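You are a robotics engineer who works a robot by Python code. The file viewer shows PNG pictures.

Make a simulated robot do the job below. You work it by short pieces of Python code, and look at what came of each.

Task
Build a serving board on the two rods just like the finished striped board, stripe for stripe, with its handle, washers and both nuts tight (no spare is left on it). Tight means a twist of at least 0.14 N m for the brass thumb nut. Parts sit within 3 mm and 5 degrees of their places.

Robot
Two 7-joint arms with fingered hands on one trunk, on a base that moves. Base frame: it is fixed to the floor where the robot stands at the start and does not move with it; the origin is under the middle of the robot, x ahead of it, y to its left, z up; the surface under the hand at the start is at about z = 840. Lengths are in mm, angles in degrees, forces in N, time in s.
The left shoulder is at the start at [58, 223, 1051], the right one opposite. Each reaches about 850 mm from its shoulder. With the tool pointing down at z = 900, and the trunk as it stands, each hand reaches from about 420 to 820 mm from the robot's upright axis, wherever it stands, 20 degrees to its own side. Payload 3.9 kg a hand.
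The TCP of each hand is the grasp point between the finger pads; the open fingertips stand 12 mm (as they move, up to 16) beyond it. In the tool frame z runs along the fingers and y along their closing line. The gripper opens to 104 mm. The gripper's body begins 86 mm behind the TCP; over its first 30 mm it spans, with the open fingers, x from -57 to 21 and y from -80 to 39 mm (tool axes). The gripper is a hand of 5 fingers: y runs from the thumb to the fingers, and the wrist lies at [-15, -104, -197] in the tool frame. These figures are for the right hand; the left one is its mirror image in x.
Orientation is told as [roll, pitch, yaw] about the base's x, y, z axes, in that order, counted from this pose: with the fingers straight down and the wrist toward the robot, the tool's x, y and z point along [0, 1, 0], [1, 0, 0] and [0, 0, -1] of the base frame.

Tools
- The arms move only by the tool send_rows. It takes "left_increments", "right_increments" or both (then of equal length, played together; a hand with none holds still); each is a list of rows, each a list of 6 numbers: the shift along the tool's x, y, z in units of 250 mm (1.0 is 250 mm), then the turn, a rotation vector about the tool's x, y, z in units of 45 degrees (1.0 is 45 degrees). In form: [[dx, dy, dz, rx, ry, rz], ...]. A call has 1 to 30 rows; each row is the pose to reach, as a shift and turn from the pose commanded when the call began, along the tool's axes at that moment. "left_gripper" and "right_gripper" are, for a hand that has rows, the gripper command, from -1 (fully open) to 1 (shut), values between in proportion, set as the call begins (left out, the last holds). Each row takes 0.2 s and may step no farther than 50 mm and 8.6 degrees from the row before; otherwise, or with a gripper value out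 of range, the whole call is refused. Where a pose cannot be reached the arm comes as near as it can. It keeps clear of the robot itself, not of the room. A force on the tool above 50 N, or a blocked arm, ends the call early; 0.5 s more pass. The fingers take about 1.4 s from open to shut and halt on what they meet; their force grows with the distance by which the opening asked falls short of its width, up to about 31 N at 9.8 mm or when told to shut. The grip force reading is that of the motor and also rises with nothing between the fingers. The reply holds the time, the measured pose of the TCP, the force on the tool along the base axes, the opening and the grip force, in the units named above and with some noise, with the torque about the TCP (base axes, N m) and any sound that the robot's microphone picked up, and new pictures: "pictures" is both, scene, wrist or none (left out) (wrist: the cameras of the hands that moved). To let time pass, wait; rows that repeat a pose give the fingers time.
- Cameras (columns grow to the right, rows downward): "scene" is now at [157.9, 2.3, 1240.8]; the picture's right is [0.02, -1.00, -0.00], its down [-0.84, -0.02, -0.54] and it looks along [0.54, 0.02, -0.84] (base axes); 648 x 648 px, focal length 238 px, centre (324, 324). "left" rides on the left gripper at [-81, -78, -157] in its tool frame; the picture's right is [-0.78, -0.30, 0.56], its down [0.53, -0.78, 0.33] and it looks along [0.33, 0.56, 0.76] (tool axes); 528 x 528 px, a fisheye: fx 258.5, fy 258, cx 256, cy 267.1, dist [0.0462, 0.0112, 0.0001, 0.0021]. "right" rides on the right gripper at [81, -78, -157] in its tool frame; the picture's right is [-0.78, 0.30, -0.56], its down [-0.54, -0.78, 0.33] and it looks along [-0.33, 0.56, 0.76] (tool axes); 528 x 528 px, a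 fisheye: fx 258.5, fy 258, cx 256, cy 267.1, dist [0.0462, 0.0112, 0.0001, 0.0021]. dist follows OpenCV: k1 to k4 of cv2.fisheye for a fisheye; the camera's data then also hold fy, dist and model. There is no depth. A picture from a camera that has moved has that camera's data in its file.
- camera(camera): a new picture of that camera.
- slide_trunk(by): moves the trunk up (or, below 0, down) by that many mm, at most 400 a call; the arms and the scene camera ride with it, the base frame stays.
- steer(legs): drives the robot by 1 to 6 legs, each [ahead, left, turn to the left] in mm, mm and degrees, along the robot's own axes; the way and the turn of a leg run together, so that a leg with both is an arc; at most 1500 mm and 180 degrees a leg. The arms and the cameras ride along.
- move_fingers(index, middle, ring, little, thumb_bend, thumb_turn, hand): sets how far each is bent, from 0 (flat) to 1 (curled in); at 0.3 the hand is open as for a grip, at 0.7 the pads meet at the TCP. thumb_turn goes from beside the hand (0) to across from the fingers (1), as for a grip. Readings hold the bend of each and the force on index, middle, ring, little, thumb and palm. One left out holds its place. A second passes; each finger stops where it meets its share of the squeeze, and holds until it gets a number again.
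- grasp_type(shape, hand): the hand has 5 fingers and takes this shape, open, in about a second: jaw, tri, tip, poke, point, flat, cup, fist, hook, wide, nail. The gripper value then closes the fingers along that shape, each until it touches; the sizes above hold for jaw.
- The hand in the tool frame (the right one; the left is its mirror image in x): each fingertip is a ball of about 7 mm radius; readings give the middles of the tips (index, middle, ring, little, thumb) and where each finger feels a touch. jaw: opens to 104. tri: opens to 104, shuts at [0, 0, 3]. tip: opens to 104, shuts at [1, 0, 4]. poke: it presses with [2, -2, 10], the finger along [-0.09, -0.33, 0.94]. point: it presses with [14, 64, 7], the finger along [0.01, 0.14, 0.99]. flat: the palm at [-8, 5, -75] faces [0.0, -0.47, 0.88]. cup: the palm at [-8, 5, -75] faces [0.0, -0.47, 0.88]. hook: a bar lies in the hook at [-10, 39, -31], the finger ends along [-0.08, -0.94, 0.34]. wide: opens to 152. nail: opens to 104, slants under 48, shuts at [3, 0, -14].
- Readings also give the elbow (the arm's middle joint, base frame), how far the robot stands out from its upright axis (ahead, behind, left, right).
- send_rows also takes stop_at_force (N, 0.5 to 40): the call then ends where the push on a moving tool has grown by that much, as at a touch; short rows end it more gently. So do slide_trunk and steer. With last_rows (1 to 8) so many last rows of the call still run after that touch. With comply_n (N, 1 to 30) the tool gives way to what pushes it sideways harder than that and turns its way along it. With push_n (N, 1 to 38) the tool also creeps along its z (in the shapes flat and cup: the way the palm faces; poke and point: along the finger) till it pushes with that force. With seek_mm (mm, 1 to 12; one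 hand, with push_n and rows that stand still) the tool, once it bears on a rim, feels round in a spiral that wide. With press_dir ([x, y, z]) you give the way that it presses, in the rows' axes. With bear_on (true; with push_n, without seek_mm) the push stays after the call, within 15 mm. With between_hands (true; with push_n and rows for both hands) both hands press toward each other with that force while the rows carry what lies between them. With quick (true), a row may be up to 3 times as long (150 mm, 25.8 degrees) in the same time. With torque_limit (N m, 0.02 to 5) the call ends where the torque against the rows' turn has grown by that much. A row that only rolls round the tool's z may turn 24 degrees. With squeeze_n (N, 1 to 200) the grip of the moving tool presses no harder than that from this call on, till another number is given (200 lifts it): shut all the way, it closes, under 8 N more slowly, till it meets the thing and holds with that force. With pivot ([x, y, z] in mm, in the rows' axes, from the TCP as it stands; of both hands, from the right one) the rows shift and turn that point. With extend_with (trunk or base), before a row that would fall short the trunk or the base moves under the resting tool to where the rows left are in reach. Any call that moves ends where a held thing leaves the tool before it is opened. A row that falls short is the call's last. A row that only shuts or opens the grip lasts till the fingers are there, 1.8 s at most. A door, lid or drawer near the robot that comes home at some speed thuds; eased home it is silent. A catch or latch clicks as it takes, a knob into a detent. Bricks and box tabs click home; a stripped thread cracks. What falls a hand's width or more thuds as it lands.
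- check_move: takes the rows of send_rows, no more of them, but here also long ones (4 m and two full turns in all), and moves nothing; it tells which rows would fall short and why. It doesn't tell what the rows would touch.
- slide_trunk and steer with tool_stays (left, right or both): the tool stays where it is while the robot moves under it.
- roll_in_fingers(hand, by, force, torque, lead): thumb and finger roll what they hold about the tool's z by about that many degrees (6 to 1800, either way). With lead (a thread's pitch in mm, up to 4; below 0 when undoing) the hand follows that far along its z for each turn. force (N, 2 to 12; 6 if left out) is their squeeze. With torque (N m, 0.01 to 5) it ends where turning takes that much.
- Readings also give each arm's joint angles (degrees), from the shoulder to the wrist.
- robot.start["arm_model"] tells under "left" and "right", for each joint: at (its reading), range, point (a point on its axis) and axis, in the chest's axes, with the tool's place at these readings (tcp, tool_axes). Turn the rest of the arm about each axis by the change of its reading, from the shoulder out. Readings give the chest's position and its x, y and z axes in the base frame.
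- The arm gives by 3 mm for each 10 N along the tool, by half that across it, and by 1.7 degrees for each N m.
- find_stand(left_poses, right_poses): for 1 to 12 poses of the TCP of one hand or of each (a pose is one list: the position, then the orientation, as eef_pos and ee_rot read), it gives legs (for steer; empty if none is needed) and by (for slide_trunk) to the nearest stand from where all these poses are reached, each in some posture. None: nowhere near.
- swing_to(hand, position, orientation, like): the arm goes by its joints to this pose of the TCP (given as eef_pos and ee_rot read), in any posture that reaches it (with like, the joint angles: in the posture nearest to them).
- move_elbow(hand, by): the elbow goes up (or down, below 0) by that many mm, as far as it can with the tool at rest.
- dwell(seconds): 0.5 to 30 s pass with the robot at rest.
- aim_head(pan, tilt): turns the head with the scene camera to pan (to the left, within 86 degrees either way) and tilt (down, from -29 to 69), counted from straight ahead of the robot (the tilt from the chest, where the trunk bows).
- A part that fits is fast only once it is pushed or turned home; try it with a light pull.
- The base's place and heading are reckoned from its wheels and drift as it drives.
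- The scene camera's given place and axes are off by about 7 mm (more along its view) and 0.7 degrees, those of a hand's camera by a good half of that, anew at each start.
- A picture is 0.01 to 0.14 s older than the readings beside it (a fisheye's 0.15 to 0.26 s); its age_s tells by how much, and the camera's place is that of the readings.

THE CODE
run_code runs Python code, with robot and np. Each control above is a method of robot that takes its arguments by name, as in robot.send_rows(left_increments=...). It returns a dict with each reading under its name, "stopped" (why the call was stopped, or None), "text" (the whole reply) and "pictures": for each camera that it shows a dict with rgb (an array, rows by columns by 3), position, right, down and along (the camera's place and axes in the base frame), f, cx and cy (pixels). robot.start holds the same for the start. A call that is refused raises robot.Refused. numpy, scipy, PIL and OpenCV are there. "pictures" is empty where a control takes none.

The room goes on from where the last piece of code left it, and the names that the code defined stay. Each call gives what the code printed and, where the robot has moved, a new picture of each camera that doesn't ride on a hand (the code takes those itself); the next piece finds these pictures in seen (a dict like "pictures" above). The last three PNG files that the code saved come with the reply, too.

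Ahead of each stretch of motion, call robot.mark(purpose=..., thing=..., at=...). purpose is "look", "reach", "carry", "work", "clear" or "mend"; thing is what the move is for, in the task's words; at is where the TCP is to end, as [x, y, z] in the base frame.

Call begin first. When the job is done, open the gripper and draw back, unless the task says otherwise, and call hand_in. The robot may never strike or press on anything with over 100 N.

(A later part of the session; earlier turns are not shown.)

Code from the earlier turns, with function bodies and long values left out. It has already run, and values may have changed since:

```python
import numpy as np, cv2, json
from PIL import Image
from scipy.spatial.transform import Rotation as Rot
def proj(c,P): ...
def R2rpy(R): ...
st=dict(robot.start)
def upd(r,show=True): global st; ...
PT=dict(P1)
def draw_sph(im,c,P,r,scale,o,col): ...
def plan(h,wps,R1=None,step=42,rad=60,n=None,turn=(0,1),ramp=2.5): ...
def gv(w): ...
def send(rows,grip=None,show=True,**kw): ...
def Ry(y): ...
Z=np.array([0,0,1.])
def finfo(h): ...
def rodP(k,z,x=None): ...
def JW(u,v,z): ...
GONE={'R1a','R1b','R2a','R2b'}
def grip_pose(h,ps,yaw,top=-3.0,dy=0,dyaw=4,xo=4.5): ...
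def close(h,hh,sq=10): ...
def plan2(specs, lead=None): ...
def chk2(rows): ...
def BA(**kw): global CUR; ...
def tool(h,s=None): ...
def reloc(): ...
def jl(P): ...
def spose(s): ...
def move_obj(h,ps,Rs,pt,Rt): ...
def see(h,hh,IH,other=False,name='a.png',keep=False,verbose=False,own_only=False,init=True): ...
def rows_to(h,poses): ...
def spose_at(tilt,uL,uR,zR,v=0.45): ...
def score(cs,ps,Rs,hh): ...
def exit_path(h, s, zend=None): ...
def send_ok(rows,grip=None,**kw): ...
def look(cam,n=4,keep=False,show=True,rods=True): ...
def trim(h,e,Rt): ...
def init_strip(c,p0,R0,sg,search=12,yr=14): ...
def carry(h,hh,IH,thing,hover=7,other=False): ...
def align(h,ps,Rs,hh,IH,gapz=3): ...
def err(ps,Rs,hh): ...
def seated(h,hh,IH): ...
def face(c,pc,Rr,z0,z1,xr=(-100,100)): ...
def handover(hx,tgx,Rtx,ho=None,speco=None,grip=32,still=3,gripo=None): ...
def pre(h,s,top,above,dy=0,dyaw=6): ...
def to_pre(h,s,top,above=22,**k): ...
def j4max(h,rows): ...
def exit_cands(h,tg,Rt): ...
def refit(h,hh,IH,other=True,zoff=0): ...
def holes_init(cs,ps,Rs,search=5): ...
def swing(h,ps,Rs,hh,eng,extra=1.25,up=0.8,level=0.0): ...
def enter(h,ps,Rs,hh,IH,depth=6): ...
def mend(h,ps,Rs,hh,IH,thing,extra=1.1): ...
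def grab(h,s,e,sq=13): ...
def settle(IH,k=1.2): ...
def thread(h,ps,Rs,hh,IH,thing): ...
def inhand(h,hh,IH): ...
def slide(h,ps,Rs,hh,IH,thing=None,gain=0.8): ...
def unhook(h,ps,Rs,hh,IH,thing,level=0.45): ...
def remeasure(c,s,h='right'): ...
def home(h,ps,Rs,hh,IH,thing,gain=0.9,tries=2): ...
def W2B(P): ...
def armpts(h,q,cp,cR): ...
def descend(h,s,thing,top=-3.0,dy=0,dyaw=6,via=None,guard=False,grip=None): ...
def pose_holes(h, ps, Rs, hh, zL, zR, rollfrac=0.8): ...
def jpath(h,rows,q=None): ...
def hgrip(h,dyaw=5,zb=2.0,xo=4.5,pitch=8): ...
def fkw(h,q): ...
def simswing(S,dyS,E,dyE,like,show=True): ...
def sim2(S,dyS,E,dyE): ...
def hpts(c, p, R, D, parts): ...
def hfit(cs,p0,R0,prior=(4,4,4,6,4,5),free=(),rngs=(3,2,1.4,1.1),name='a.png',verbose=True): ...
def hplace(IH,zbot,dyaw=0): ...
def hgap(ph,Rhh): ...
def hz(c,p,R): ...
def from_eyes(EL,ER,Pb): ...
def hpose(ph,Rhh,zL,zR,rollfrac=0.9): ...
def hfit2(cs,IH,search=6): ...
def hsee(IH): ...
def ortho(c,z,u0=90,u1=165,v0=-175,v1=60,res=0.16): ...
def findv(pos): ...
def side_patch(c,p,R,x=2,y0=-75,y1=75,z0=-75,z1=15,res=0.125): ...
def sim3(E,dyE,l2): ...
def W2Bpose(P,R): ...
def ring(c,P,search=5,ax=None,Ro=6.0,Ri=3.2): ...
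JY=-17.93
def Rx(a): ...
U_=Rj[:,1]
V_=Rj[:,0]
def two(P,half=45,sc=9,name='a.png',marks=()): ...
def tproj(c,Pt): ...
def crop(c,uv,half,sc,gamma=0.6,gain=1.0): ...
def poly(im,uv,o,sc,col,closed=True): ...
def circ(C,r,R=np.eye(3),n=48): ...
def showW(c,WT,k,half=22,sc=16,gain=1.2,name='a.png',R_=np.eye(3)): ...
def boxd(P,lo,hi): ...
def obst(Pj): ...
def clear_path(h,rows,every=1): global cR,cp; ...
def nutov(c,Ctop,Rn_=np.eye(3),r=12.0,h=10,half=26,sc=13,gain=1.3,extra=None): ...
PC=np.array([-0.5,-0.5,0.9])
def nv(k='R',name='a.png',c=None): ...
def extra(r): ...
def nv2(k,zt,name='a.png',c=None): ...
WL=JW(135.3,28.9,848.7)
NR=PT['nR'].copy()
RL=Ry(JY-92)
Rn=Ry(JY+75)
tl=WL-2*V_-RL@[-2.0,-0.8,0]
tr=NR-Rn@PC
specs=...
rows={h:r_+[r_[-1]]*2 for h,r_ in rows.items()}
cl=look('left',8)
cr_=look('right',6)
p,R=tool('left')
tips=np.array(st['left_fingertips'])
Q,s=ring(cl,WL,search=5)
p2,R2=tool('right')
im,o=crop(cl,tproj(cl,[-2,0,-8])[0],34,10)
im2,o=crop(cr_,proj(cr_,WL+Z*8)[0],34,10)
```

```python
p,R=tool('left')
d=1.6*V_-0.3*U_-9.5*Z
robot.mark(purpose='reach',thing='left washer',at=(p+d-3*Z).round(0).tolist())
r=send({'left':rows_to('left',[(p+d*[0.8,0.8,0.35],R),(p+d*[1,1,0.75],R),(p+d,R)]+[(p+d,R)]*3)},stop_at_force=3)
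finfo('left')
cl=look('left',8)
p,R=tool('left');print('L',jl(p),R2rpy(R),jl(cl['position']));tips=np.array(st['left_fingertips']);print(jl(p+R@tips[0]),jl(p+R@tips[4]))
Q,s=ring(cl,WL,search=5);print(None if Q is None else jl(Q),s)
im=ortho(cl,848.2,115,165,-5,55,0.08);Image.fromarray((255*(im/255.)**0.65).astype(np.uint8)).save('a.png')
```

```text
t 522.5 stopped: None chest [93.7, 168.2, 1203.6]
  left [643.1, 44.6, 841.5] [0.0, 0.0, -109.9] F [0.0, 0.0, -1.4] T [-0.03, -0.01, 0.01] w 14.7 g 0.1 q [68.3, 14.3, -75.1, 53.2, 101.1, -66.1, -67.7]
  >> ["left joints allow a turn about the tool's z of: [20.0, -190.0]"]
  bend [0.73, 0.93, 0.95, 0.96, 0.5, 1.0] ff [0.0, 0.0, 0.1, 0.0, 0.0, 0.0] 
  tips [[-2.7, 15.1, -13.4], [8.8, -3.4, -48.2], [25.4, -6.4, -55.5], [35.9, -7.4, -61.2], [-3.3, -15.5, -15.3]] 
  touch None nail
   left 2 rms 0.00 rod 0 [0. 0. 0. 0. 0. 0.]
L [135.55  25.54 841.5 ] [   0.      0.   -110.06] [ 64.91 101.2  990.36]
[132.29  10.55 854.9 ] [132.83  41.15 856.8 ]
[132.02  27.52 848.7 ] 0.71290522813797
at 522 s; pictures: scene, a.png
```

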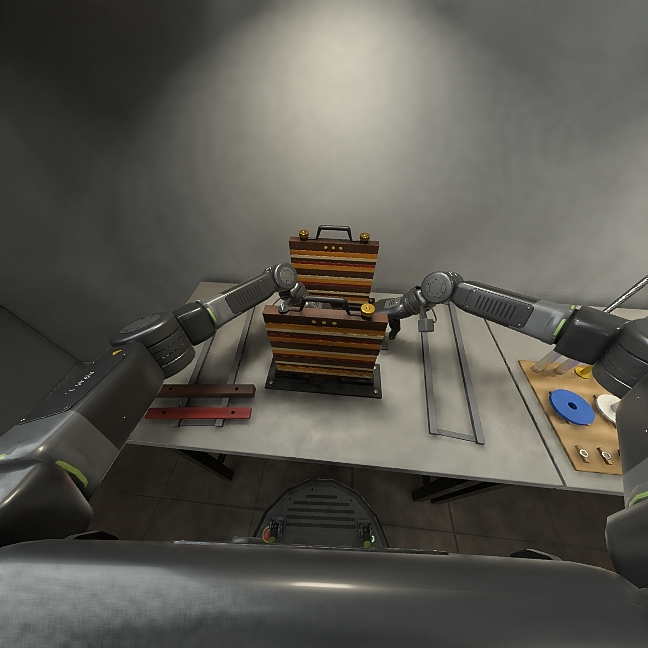

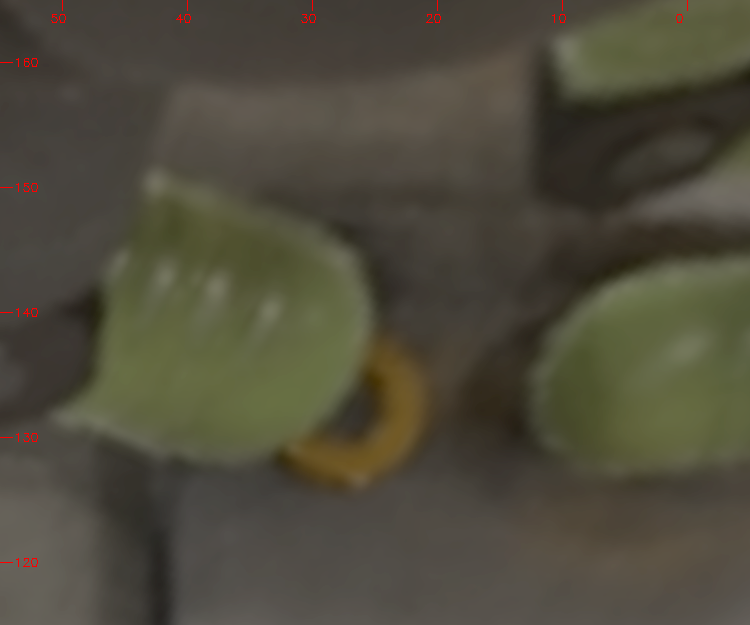

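```python
p,R=tool('left')
d=1.8*V_
r=send({'left':rows_to('left',[(p+d,R)]*10)},push_n=3)
finfo('left')
cl=look('left',8)
p,R=tool('left');print('L',jl(p),R2rpy(R),jl(cl['position']))
im=ortho(cl,848.2,115,165,-5,55,0.08);Image.fromarray((255*(im/255.)**0.65).astype(np.uint8)).save('a.png')
```

```text
t 524.6 stopped: None chest [93.3, 168.3, 1203.6]
  left [645.5, 48.4, 838.6] [0.1, -0.1, -109.9] F [0.0, -0.1, 2.8] T [-0.01, 0.05, -0.03] w 15.9 g 0.0 q [68.0, 14.3, -74.9, 52.7, 101.1, -66.1, -68.4]
  >> ["left joints allow a turn about the tool's z of: [20.0, -190.0]"]
  bend [0.73, 0.93, 0.95, 0.96, 0.5, 1.0] ff [2.6, 0.1, 0.1, 0.0, 0.1, 0.1] 
  tips [[-3.4, 14.9, -14.3], [8.8, -3.4, -48.2], [25.4, -6.4, -55.5], [35.9, -7.4, -61.2], [-2.9, -16.3, -15.4]] 
  touch [[-6.4, 15.3, -7.1], None, None, None, None] nail
   left 2 rms 0.00 rod 0 [0. 0. 0. 0. 0. 0.]
L [136.68  29.89 838.6 ] [   0.1    -0.1  -110.06] [ 65.79 105.82 987.2 ]
at 525 s; pictures: scene, a.png
```

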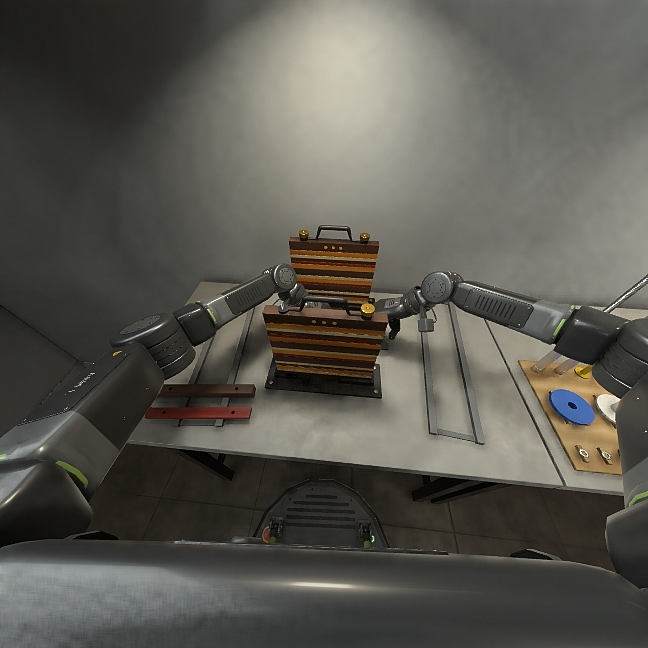

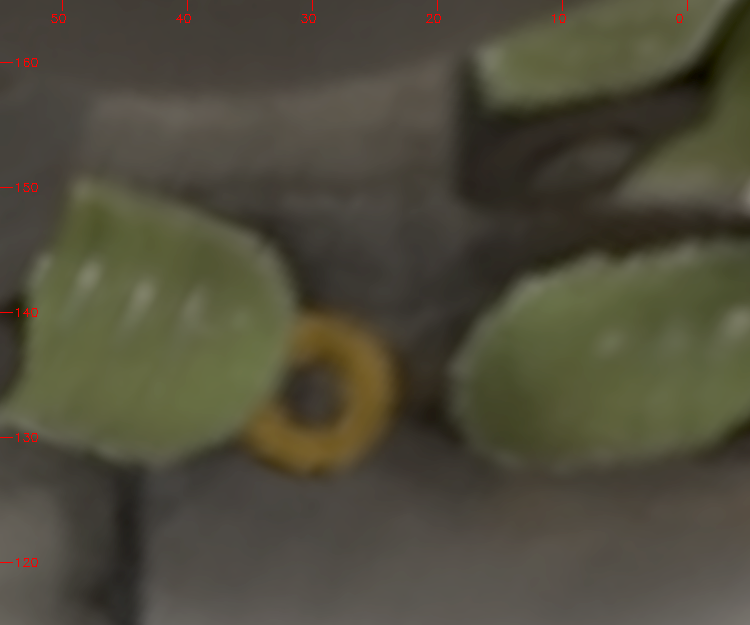

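```python
r=send({'left':[[0]*6]*4},push_n=4.5)
finfo('left')
if st['left_finger forces'][4]>0.3:
    r=send({'left':[[0]*6]*3},{'left':1},push_n=3.5,squeeze_n=5)
    finfo('left')
cl=look('left',8);cpickL=cl
p,R=tool('left');print('L',jl(p),R2rpy(R),jl(cl['position']))
im=ortho(cl,848.2,115,165,-5,55,0.08);Image.fromarray((255*(im/255.)**0.65).astype(np.uint8)).save('a.png')
```

```text
t 525.6 stopped: None chest [94.1, 168.0, 1203.7]
  left [645.4, 48.1, 839.0] [0.1, -0.3, -110.1] F [-0.8, 0.4, 4.6] T [-0.08, 0.04, 0.0] w 14.7 g 0.1 q [67.9, 14.3, -74.8, 52.6, 101.2, -66.2, -68.5]
  >> ["left joints allow a turn about the tool's z of: [20.0, -190.0]"]
  bend [0.73, 0.93, 0.95, 0.96, 0.5, 1.0] ff [5.0, 0.1, 0.1, 0.1, 0.1, 0.0] 
  tips [[-3.6, 14.0, -15.1], [8.8, -3.4, -48.2], [25.4, -6.4, -55.5], [35.9, -7.4, -61.2], [-2.9, -16.3, -15.4]] 
  touch [[-5.8, 11.5, -7.5], None, None, None, None] nail
   left 2 rms 0.00 rod 0 [0. 0. 0. 0. 0. 0.]
L [136.67  29.57 839.  ] [   0.1    -0.3  -110.26] [ 66.07 106.27 987.35]
at 526 s; pictures: scene, a.png
```

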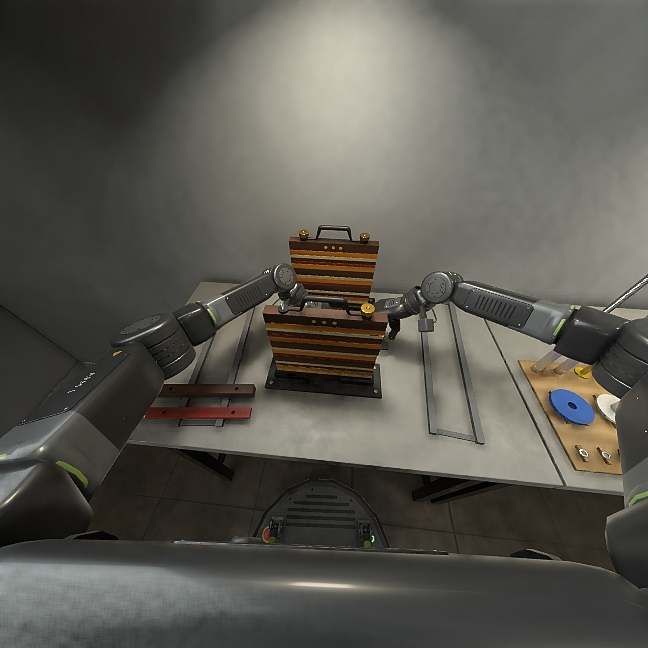

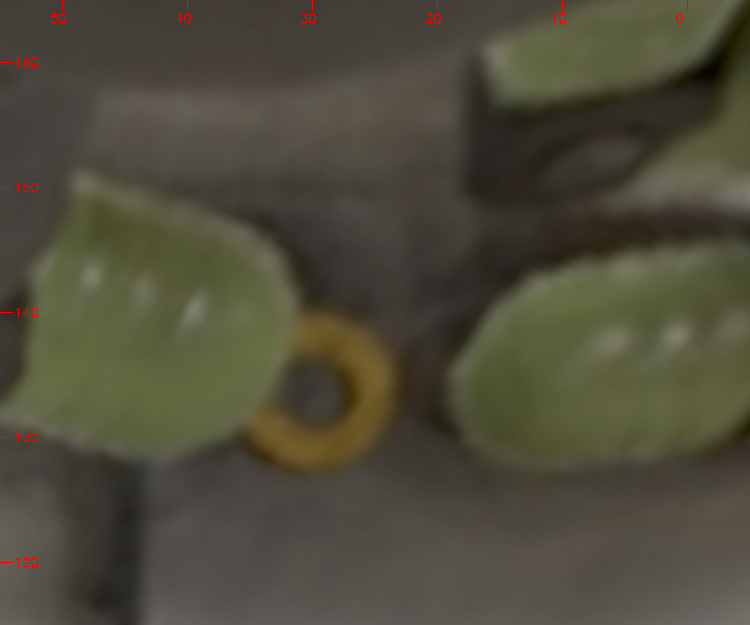

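```python
r=send({'left':[[0]*6]*3},{'left':1},push_n=3,squeeze_n=5)
finfo('left')
cl=look('left',8);cpickL=cl
p,R=tool('left');print('L',jl(p),R2rpy(R),jl(cl['position']))
im=ortho(cl,848.2,115,165,-5,55,0.08);Image.fromarray((255*(im/255.)**0.65).astype(np.uint8)).save('a.png')
```

```text
t 527.2 stopped: None chest [94.6, 167.7, 1203.7]
  left [645.7, 48.0, 838.5] [0.1, -0.2, -110.0] F [0.6, -0.1, 2.9] T [-0.01, 0.07, 0.03] w 0.3 g 4.9 q [67.9, 14.3, -74.9, 52.7, 101.0, -66.1, -68.4]
  >> ["left joints allow a turn about the tool's z of: [20.0, -190.0]"]
  bend [0.77, 0.95, 0.97, 0.98, 0.5, 1.0] ff [0.0, 0.1, 0.1, 0.0, 0.1, 0.0] 
  tips [[-5.1, 3.9, -14.5], [8.8, -2.5, -49.9], [25.4, -6.9, -57.4], [35.5, -7.5, -64.1], [-3.0, -7.0, -14.7]] 
  touch None nail
   left 2 rms 0.00 rod 0 [0. 0. 0. 0. 0. 0.]
L [136.99  29.57 838.5 ] [   0.1    -0.2  -110.16] [ 66.24 105.89 986.97]
at 527 s; pictures: scene, a.png
```

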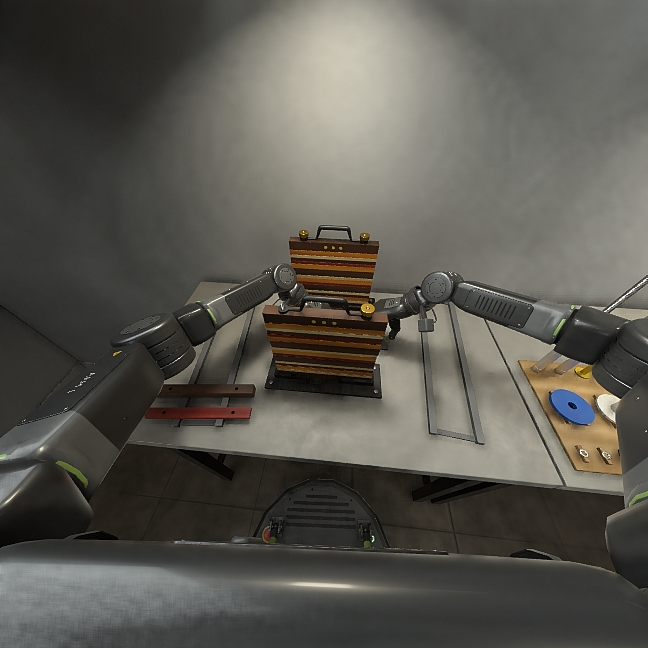

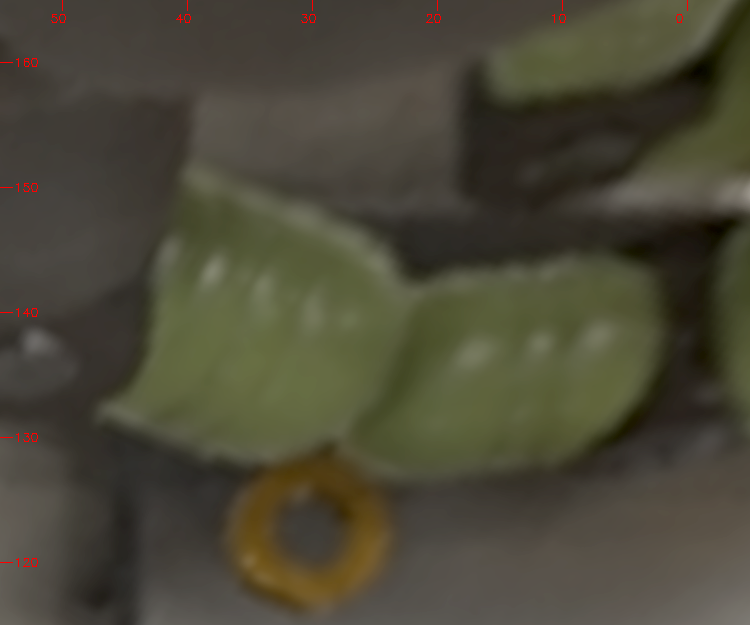

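```python
Q,s=ring(cl,JW(122.5,30,848.7),search=4);print(jl(Q),s)
p,R=tool('left')
R1=RL@Rx(-1.5)
# washer is to sit at tool (-2.2,-2.0) at nail level
tg=Q-R1@[-2.2,-2.0,-9.5];tg[2]=842.0;print(jl(p),jl(tg))
robot.mark(purpose='mend',thing='left washer',at=tg.round(0).tolist())
mid=Rot.from_rotvec(Rot.from_matrix(R1@R.T).as_rotvec()*0.5).as_matrix()@R
poses=[(p+4*Z,R),(p*0.6+tg*0.4+Z*5,mid),(p*0.15+tg*0.85+Z*3,R1),(tg,R1)]+[(tg,R1)]*3
r=send({'left':rows_to('left',poses)},{'left':gv(15)})
finfo('left')
cl=look('left',8)
p,R=tool('left');print('L',jl(p),R2rpy(R),jl(cl['position']))
Q,s=ring(cl,JW(122.5,30,848.7),search=4);print(jl(Q),s,R.T@(Q-p))
im=ortho(cl,848.2,105,155,-5,55,0.08);Image.fromarray((255*(im/255.)**0.65).astype(np.uint8)).save('a.png')
```

```text
[122.27  30.49 848.7 ] 0.9270773530006409
[136.99  29.57 838.5 ] [124.39  28.17 842.  ]
t 528.8 stopped: None chest [95.3, 170.3, 1204.2]
  left [633.4, 49.7, 839.8] [0.0, -1.1, -109.6] F [-0.1, 0.1, 0.0] T [-0.01, 0.03, -0.02] w 15.2 g 0.1 q [66.8, 17.1, -74.6, 58.6, 100.4, -64.8, -65.3]
  >> ["left joints allow a turn about the tool's z of: [30.0, -200.0]"]
  bend [0.73, 0.93, 0.95, 0.96, 0.5, 1.0] ff [0.1, 0.1, 0.0, 0.0, 0.1, 0.0] 
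  tips [[-3.4, 14.6, -14.4], [7.8, -3.3, -48.3], [24.3, -6.5, -56.1], [37.2, -9.2, -62.3], [-3.7, -16.1, -15.1]] 
  touch None nail
   left 4 rms 0.20 rod 0 [-0.9   0.48  0.63  0.02 -0.04 -0.06]
L [125.95  27.04 839.74] [  -0.01   -1.16 -109.72] [ 54.97 105.28 987.09]
[122.85  28.95 848.7 ] 0.7476229071617126 [-3.16 -1.63 -9.  ]
at 529 s; pictures: scene, a.png
```

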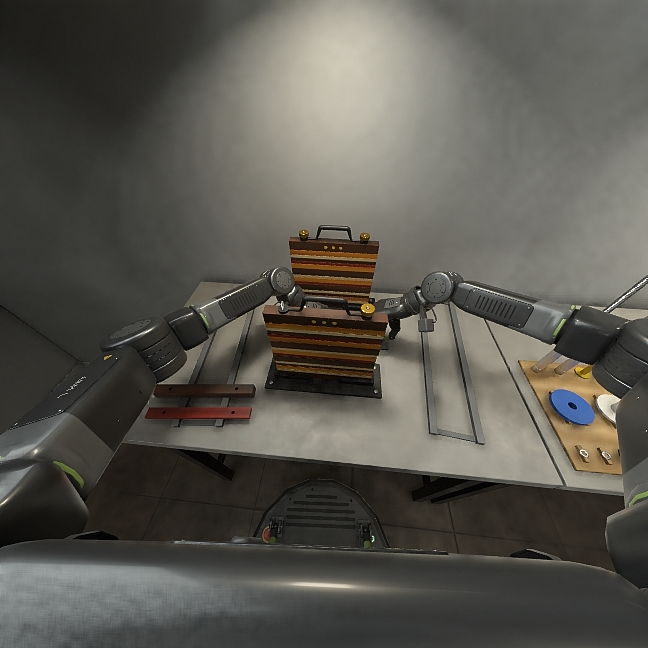

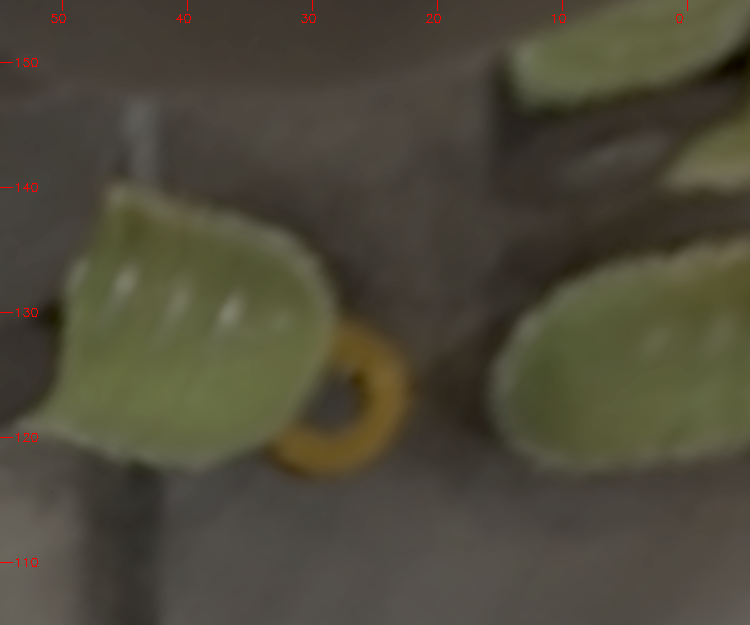

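```python
p,R=tool('left')
d=-1.0*U_+0.3*V_
r=send({'left':rows_to('left',[(p+d,R@Rx(-0.6))]*7)},push_n=3.5)
finfo('left')
cl=look('left',8)
p,R=tool('left');print('L',jl(p),R2rpy(R),jl(cl['position']))
Q,s=ring(cl,JW(122.5,30,848.7),search=4);print(jl(Q),s,R.T@(Q-p))
im=ortho(cl,848.2,105,155,-5,55,0.08);Image.fromarray((255*(im/255.)**0.65).astype(np.uint8)).save('a.png')
```

```text
t 530.4 stopped: None chest [94.9, 170.5, 1204.2]
  left [630.8, 50.3, 838.1] [0.0, -1.8, -109.5] F [0.0, 0.5, 3.9] T [0.03, 0.01, 0.01] w 15.3 g 0.0 q [66.2, 17.3, -74.2, 58.6, 100.7, -64.6, -65.9]
  >> ["left joints allow a turn about the tool's z of: [30.0, -200.0]"]
  bend [0.73, 0.93, 0.95, 0.96, 0.5, 1.0] ff [0.7, 0.0, 0.0, 0.1, 3.3, 0.0] 
  tips [[-3.4, 14.6, -14.4], [7.8, -3.3, -48.3], [24.3, -6.5, -56.1], [37.2, -9.2, -62.3], [-3.2, -15.4, -15.5]] 
  touch [[-7.1, 9.8, -7.2], None, None, None, [-2.6, -15.2, -7.2]] nail
   left 4 rms 0.15 rod 0 [-1.85  1.88  0.92  0.07 -0.02 -0.  ]
L [124.8   27.31 837.88] [  -0.     -1.87 -109.69] [ 53.83 107.33 984.28]
[122.92  28.93 848.7 ] 0.7183775901794434 [ -1.93  -1.21 -10.87]
at 530 s; pictures: scene, a.png
```

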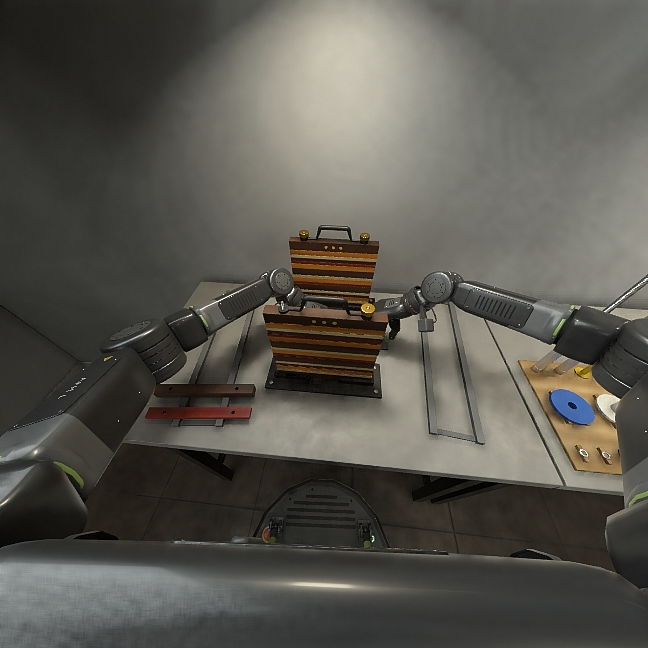

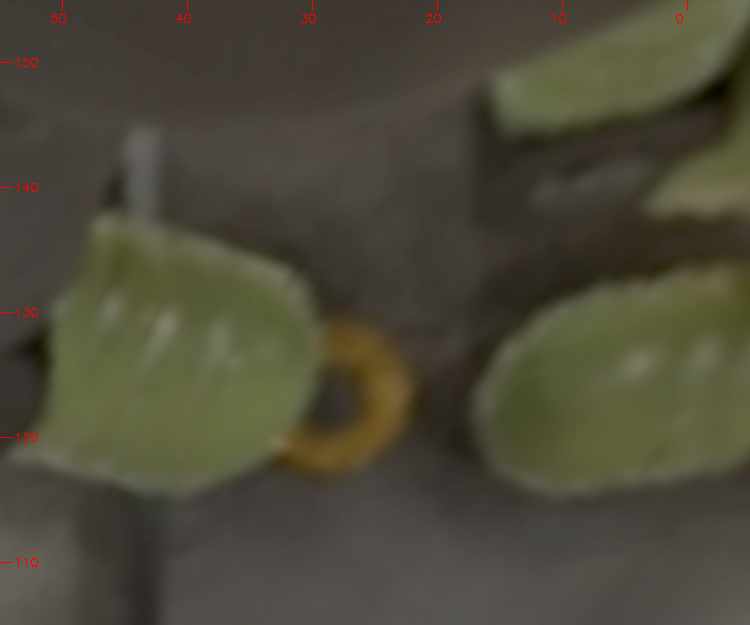

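```python
p,R=tool('left')
r=send({'left':rows_to('left',[(p+0.7*U_,R)]*3)},{'left':1},push_n=3.5,squeeze_n=5)
finfo('left')
cl=look('left',8);cpickL=cl
p,R=tool('left');print('L',jl(p),R2rpy(R),jl(cl['position']))
im=ortho(cl,848.2,105,155,-5,55,0.08);Image.fromarray((255*(im/255.)**0.65).astype(np.uint8)).save('a.png')
```

```text
t 531.5 stopped: None chest [94.8, 170.3, 1204.2]
  left [632.3, 49.2, 838.7] [0.0, -1.8, -109.5] F [-1.1, 0.5, 3.3] T [0.03, 0.0, 0.0] w 7.1 g 5.2 q [66.2, 17.1, -74.1, 58.1, 100.8, -64.7, -66.2]
  >> ["left joints allow a turn about the tool's z of: [30.0, -200.0]"]
  bend [0.75, 0.96, 0.98, 0.99, 0.5, 1.0] ff [6.4, 0.1, 0.0, 0.0, 4.9, 0.0] 
  tips [[-4.4, 9.7, -13.5], [8.2, -4.3, -51.9], [25.3, -7.4, -59.1], [36.3, -6.5, -65.3], [-2.6, -12.4, -16.6]] 
  touch [[-3.9, 6.7, -8.1], None, None, None, [-2.0, -7.7, -8.7]] nail
   left 4 rms 0.12 rod 0 [-0.47  1.99  1.47  0.13 -0.03 -0.02]
L [125.66  26.74 837.29] [  -0.03   -1.92 -109.7 ] [ 54.78 106.91 983.65]
at 532 s; pictures: scene, a.png
```

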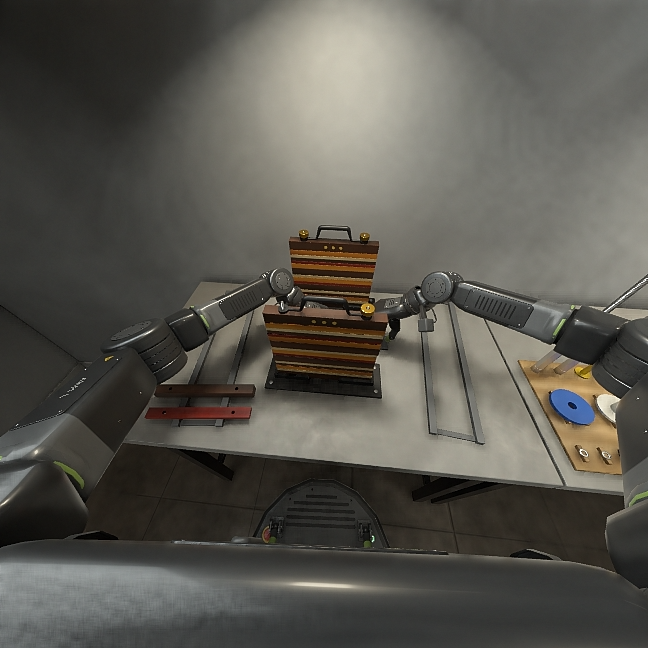

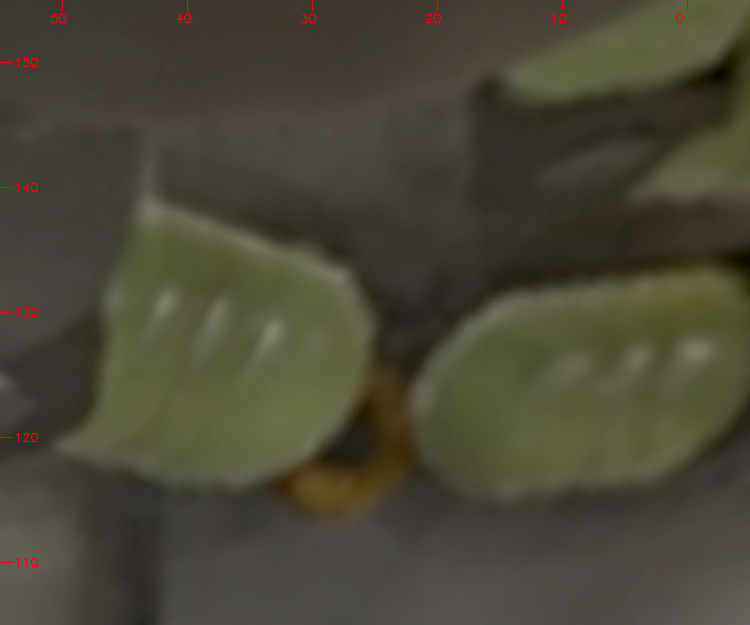

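```python
p,R=tool('left');ppickL,RpickL=p,R
WtL=R.T@(JW(119.9,27.4,848.7)-p);print(WtL)
robot.mark(purpose='carry',thing='left washer',at=(p+16*Z).round(0).tolist())
r=send({'left':rows_to('left',[(p+s*Z,R) for s in (3,9,15,18,18,18,18)])})
finfo('left')
cl=look('left',8);cr_=look('right',6)
p,R=tool('left');print(jl(p),R2rpy(R))
uv0=tproj(cl,WtL)[0];ims=[]
for c,g in ((cpickL,1.6),(cl,1.4)):
    im,o=crop(c,uv0,16,20,gain=g)
    for dz in (0,1.6):
        poly(im,tproj(c,circ(WtL+[0,0,dz],6)),o,20,(0,255,255));poly(im,tproj(c,circ(WtL+[0,0,dz],3.2)),o,20,(0,255,255))
    ims.append(im)
Image.fromarray(np.hstack(ims)).save('a.png')
im2,o=crop(cr_,proj(cr_,p+R@WtL)[0],24,14);a=im2.copy();poly(im2,proj(cr_,circ(p+R@WtL,6)),o,14,(0,255,255))
Image.fromarray(np.hstack([a,im2])).save('b.png')
```

```text
[ -5.78  -0.09 -11.42]
t 533.0 stopped: None chest [95.4, 170.3, 1204.2]
  left [631.7, 49.6, 855.8] [0.0, -1.7, -109.6] F [-0.7, 0.4, 1.0] T [-0.01, -0.01, -0.04] w 6.3 g 2.9 q [67.4, 18.0, -73.6, 60.4, 100.5, -65.7, -64.1]
  >> ["left joints allow a turn about the tool's z of: [40.0, -200.0]"]
  bend [0.75, 0.97, 0.99, 1.0, 0.5, 1.0] ff [2.4, 0.0, 0.0, 0.1, 2.4, 0.0] 
  tips [[-4.4, 9.7, -13.5], [7.8, -2.9, -54.5], [25.5, -6.1, -60.4], [36.5, -5.7, -68.2], [-1.5, -11.5, -15.5]] 
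  touch [[-2.7, 3.9, -8.2], None, None, None, [-3.1, -6.9, -7.9]] nail
   left 4 rms 0.22 rod 0 [-0.94  2.39  1.41  0.03 -0.06 -0.06]
   right 5 rms 0.08 rod 0 [ 0.42  1.91 -0.51 -0.07  0.   -0.02]
[125.73  27.35 854.54] [   0.     -1.78 -109.71]
at 533 s; pictures: scene, a.png, b.png
```

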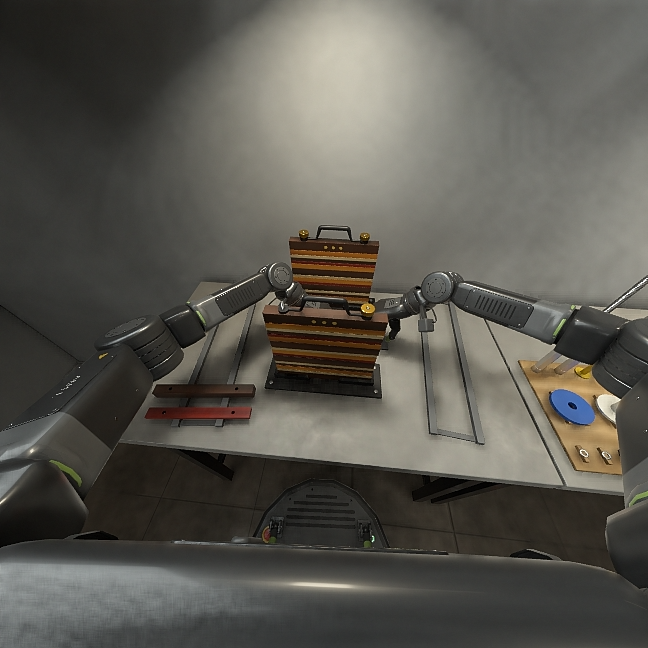

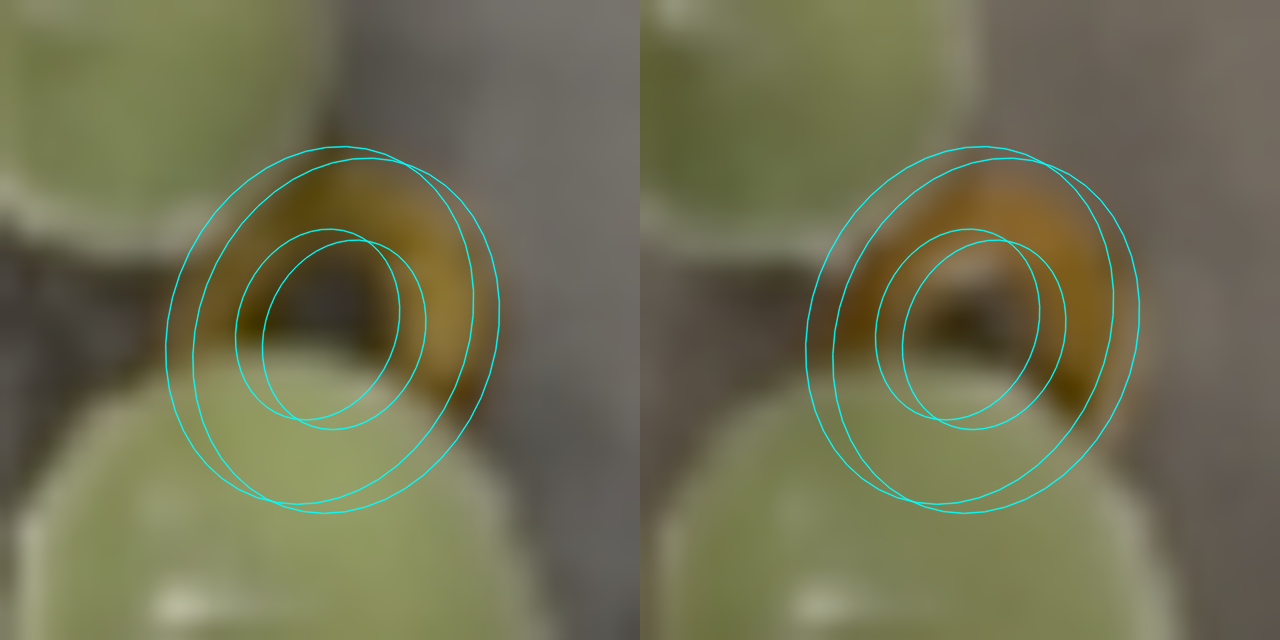

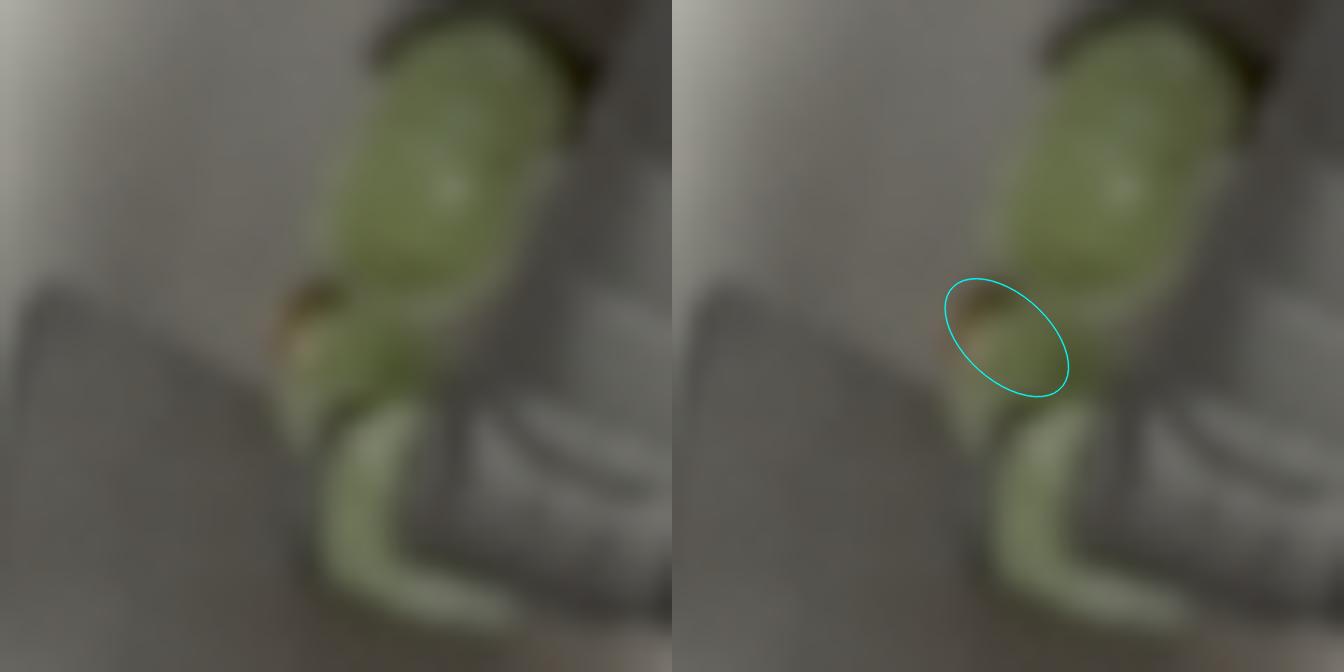

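```python
c1=cl
upd(robot.dwell(seconds=1.2),False);finfo('left')
cl=look('left',8)
ims=[]
for c,g in ((c1,1.4),(cl,1.4)):
    im,o=crop(c,uv0,16,20,gain=g)
    for dz in (0,1.6):
        poly(im,tproj(c,circ(WtL+[0,0,dz],6)),o,20,(0,255,255));poly(im,tproj(c,circ(WtL+[0,0,dz],3.2)),o,20,(0,255,255))
    ims.append(im)
Image.fromarray(np.hstack(ims)).save('a.png')
WTL=np.array([-5.6,-0.3,-10.0])
tipL=rodP('L',1108)[0]
RL0=Ry(JY-12)@Rx(-1.8)
tg=tipL+Z*9-RL0@WTL;print(jl(tg))
wpsL=[JW(128,32,980),JW(120,65,1105),JW(55,82,1135),tg+Z*18+U_*6,tg]
rows=plan('left',wpsL,RL0,step=42,rad=45,turn=(0.42,0.92))
print(len(rows),chk2({'left':rows})[:80]);clear_path('left',rows,2)
```

```text
bend [0.75, 0.97, 0.99, 1.0, 0.5, 1.0] ff [2.5, 0.1, 0.0, 0.0, 2.5, 0.1] 
  tips [[-4.4, 9.7, -13.5], [7.8, -2.9, -54.5], [25.5, -6.1, -60.4], [36.5, -5.7, -68.2], [-1.5, -11.5, -15.5]] 
  touch [[-2.3, 4.1, -7.6], None, None, None, [-2.8, -6.9, -8.1]] nail
   left 3 rms 0.09 rod 0 [-0.93  2.29  1.55  0.06 -0.05 -0.01]
[   1.75   85.32 1107.01]
24 every row is in reach
left fingertips at the last pose, as now bent (base frame)
[126.  27. 860.] q [ 68.  18. -74.  60. 101. -66. -64.] e0.0 fore 86 cam 35 body 67 elbow [-109.  301. 1081.]
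[126.  28. 889.] q [ 70.  19. -73.  63. 101. -68. -61.] e0.0 fore 89 cam 36 body 66 elbow [-106.  308. 1095.]
[127.  30. 924.] q [ 73.  20. -72.  65. 102. -70. -58.] e0.0 fore 97 cam 37 body 65 elbow [-103.  313. 1111.]
[127.  32. 959.] q [ 76.  20. -71.  67. 103. -73. -56.] e0.0 fore 111 cam 44 body 65 elbow [-100.  318. 1127.]
[127.  37. 993.] q [ 79.  21. -70.  68. 104. -75. -54.] e0.0 fore 125 cam 60 body 66 elbow [ -98.  322. 1144.]
[ 125.   44. 1027.] q [ 82.  24. -70.  72. 104. -75. -45.] e0.0 fore 155 cam 82 body 66 elbow [-102.  337. 1159.]
[ 123.   53. 1061.] q [ 85.  29. -70.  81.  98. -70. -26.] e0.0 fore 176 cam 107 body 55 elbow [-112.  362. 1177.]
[ 115.   63. 1093.] q [ 89.  33. -71.  90.  91. -69.  -4.] e0.0 fore 196 cam 127 body 54 elbow [-123.  381. 1197.]
[  93.   72. 1117.] q [ 93.  37. -72. 100.  83. -71.  18.] e0.0 fore 212 cam 146 body 50 elbow [-135.  399. 1216.]
[  61.   80. 1129.] q [ 96.  39. -73. 111.  75. -78.  41.] e0.0 fore 219 cam 162 body 58 elbow [-144.  409. 1230.]
[  27.   84. 1129.] q [ 99.  39. -74. 120.  70. -87.  63.] e0.0 fore 221 cam 169 body 64 elbow [-145.  408. 1242.]
[   4.   85. 1112.] q [ 97.  40. -75. 126.  68. -89.  69.] e0.0 fore 215 cam 164 body 58 elbow [-149.  414. 1236.]
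at 534 s; pictures: scene, a.png
```

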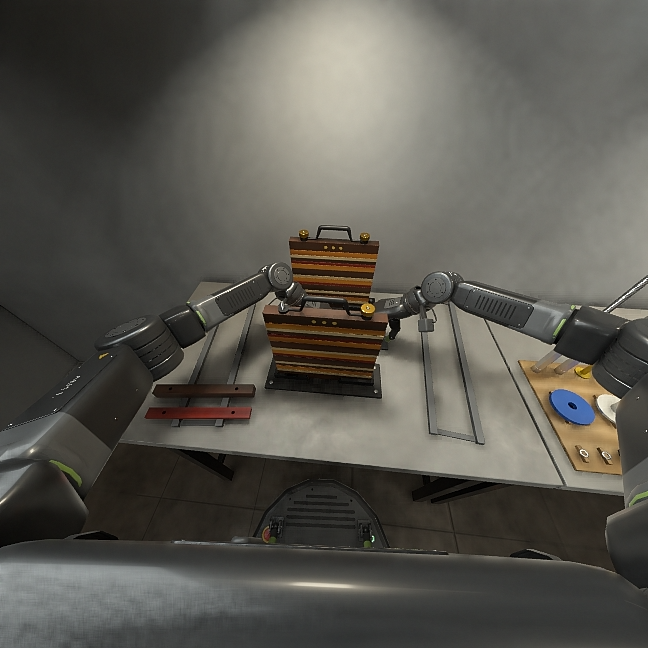

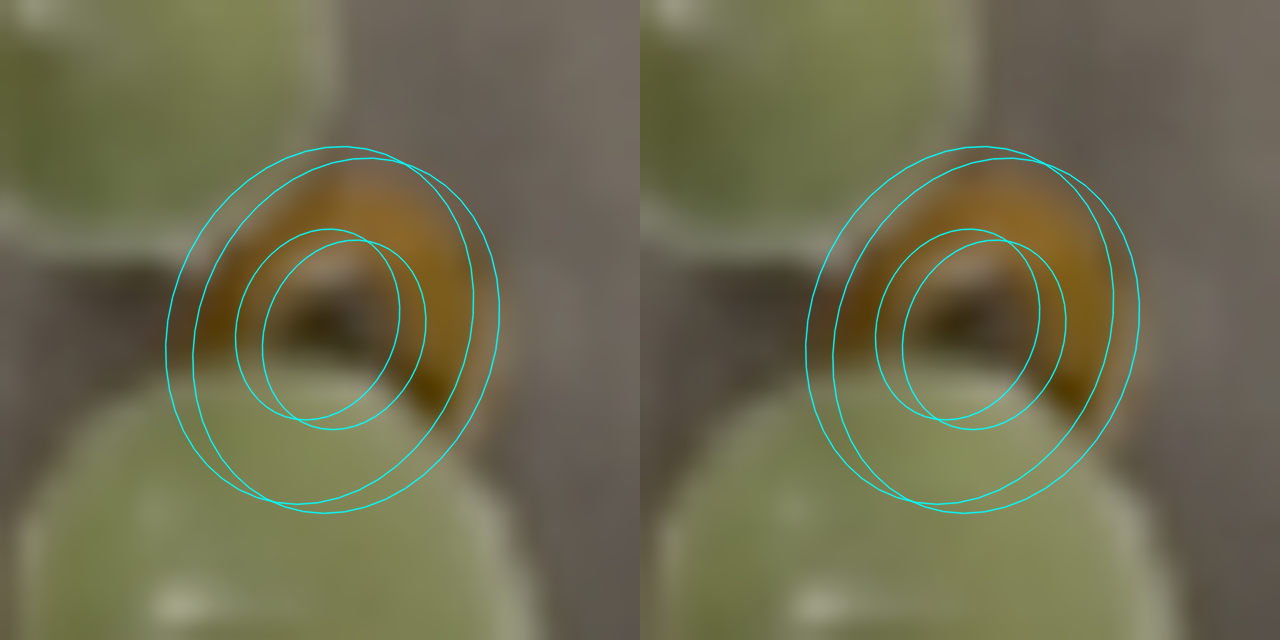

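```python
wpsL=[JW(134,32,980),JW(122,65,1105),JW(55,83,1135),tg+Z*18+U_*6,tg]
rows=plan('left',wpsL,RL0,step=42,rad=45,turn=(0.42,0.92))
robot.mark(purpose='carry',thing='left washer',at=tg.round(0).tolist())
r=send_ok({'left':rows+[rows[-1]]*3})
finfo('left')
cl=look('left',8)
p,R=tool('left');print(jl(p),R2rpy(R),jl(p+R@WTL))
showW(cl,WTL,'L',gain=1.0)
Image.fromarray(cl['rgb'].astype(np.uint8)).save('b.png')
```

```text
t 540.4 stopped: None chest [95.7, 169.5, 1199.6]
  left [533.3, 143.6, 1106.5] [-0.3, -1.4, -29.7] F [-0.9, 0.2, -0.6] T [0.02, 0.0, -0.02] w 5.9 g 3.7 q [99.5, 41.0, -77.4, 126.1, 69.5, -87.2, 69.5]
  >> ["left joints allow a turn about the tool's z of: [220.0, -140.0]"]
  bend [0.75, 0.97, 0.99, 1.0, 0.5, 1.0] ff [2.7, 0.1, 0.0, 0.1, 2.6, 0.1] 
  tips [[-4.4, 9.7, -13.5], [7.8, -2.9, -54.5], [24.8, -5.6, -61.5], [35.8, -6.5, -66.8], [-1.5, -11.5, -15.5]] 
  touch [[-1.7, 4.1, -6.7], None, None, None, [-3.1, -6.7, -7.3]] nail
   left 11 rms 0.09 rod 0 [-1.02 -0.34 -1.6   0.07 -0.03 -0.02]
[   0.64   86.4  1108.49] [ -0.31  -1.48 -29.87] [  -1.05   81.08 1118.51]
at 540 s; pictures: scene, a.png, b.png
```

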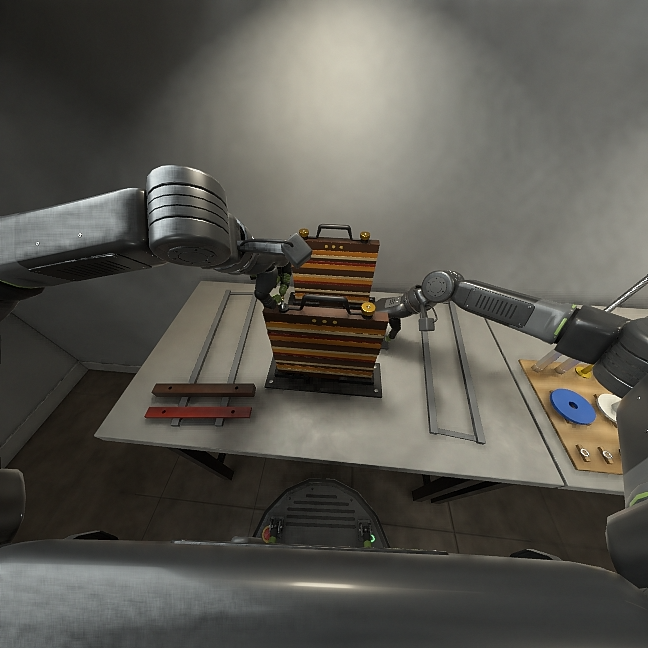

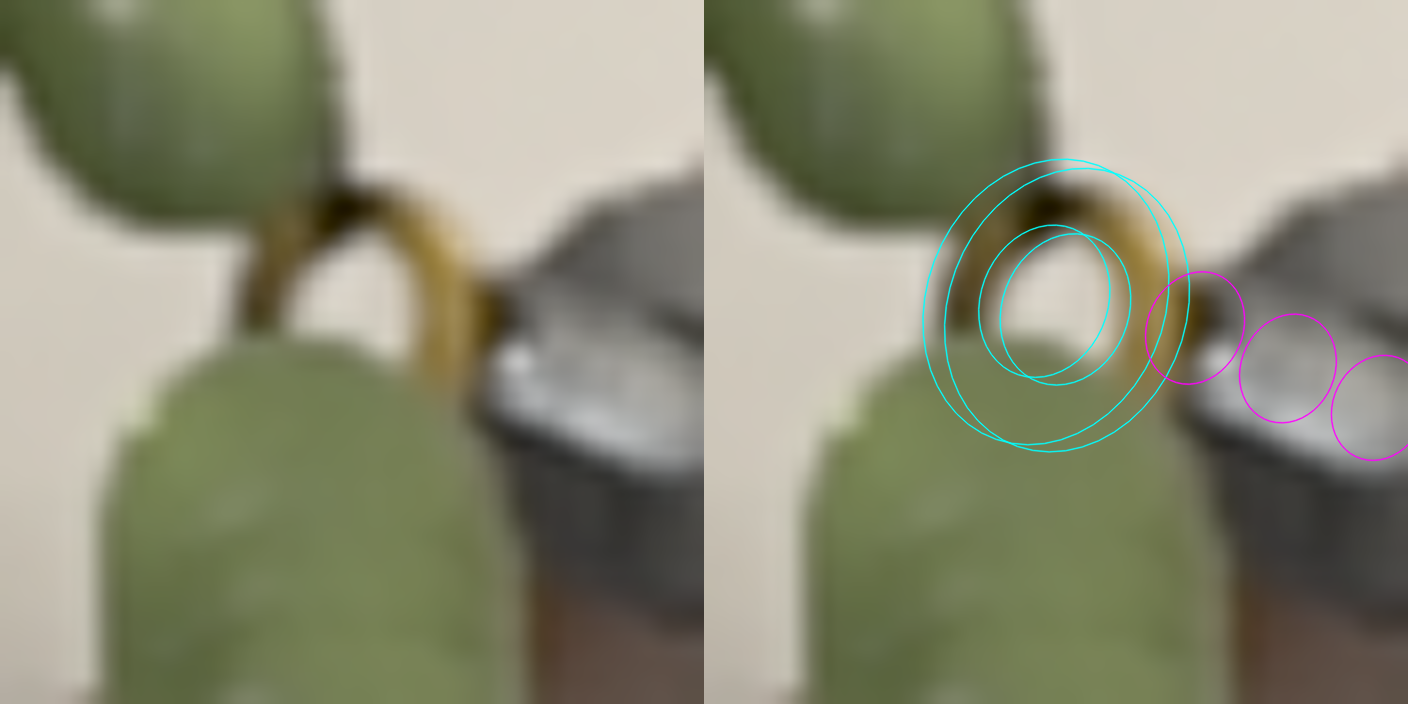

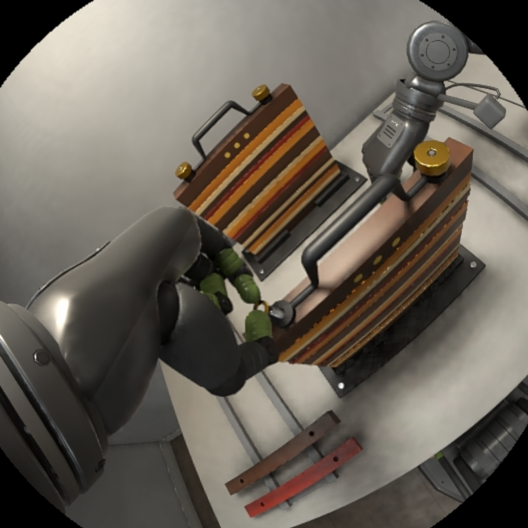

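```python
WTL=np.array([-5.3,-0.75,-10.0])
p,R=tool('left');w=p+R@WTL
d=tipL+Z*2.6-w;print(jl(w),d)
r=send({'left':rows_to('left',[(p+d*[0.8,0.8,0.4],R),(p+d,R)]+[(p+d,R)]*3)})
cl=look('left',8)
p,R=tool('left');print(jl(p),R2rpy(R),jl(p+R@WTL))
showW(cl,WTL,'L',gain=1.0)
```

```text
[  -1.43   81.47 1118.49] [ 0.89 -1.87 -7.89]
t 541.4 stopped: None chest [95.2, 169.2, 1203.5]
  left [534.8, 141.0, 1099.7] [-0.3, -1.4, -29.7] F [0.4, -0.8, -1.3] T [-0.02, 0.0, -0.04] w 5.9 g 2.7 q [99.1, 40.8, -79.1, 126.3, 68.1, -86.0, 70.2]
  >> ["left joints allow a turn about the tool's z of: [220.0, -140.0]"]
   left 11 rms 0.13 rod 0 [ 0.38  0.12 -0.25  0.01 -0.03  0.  ]
[   2.67   84.09 1099.69] [ -0.28  -1.42 -29.86] [   0.61   79.16 1109.7 ]
at 541 s; pictures: scene, a.png
```

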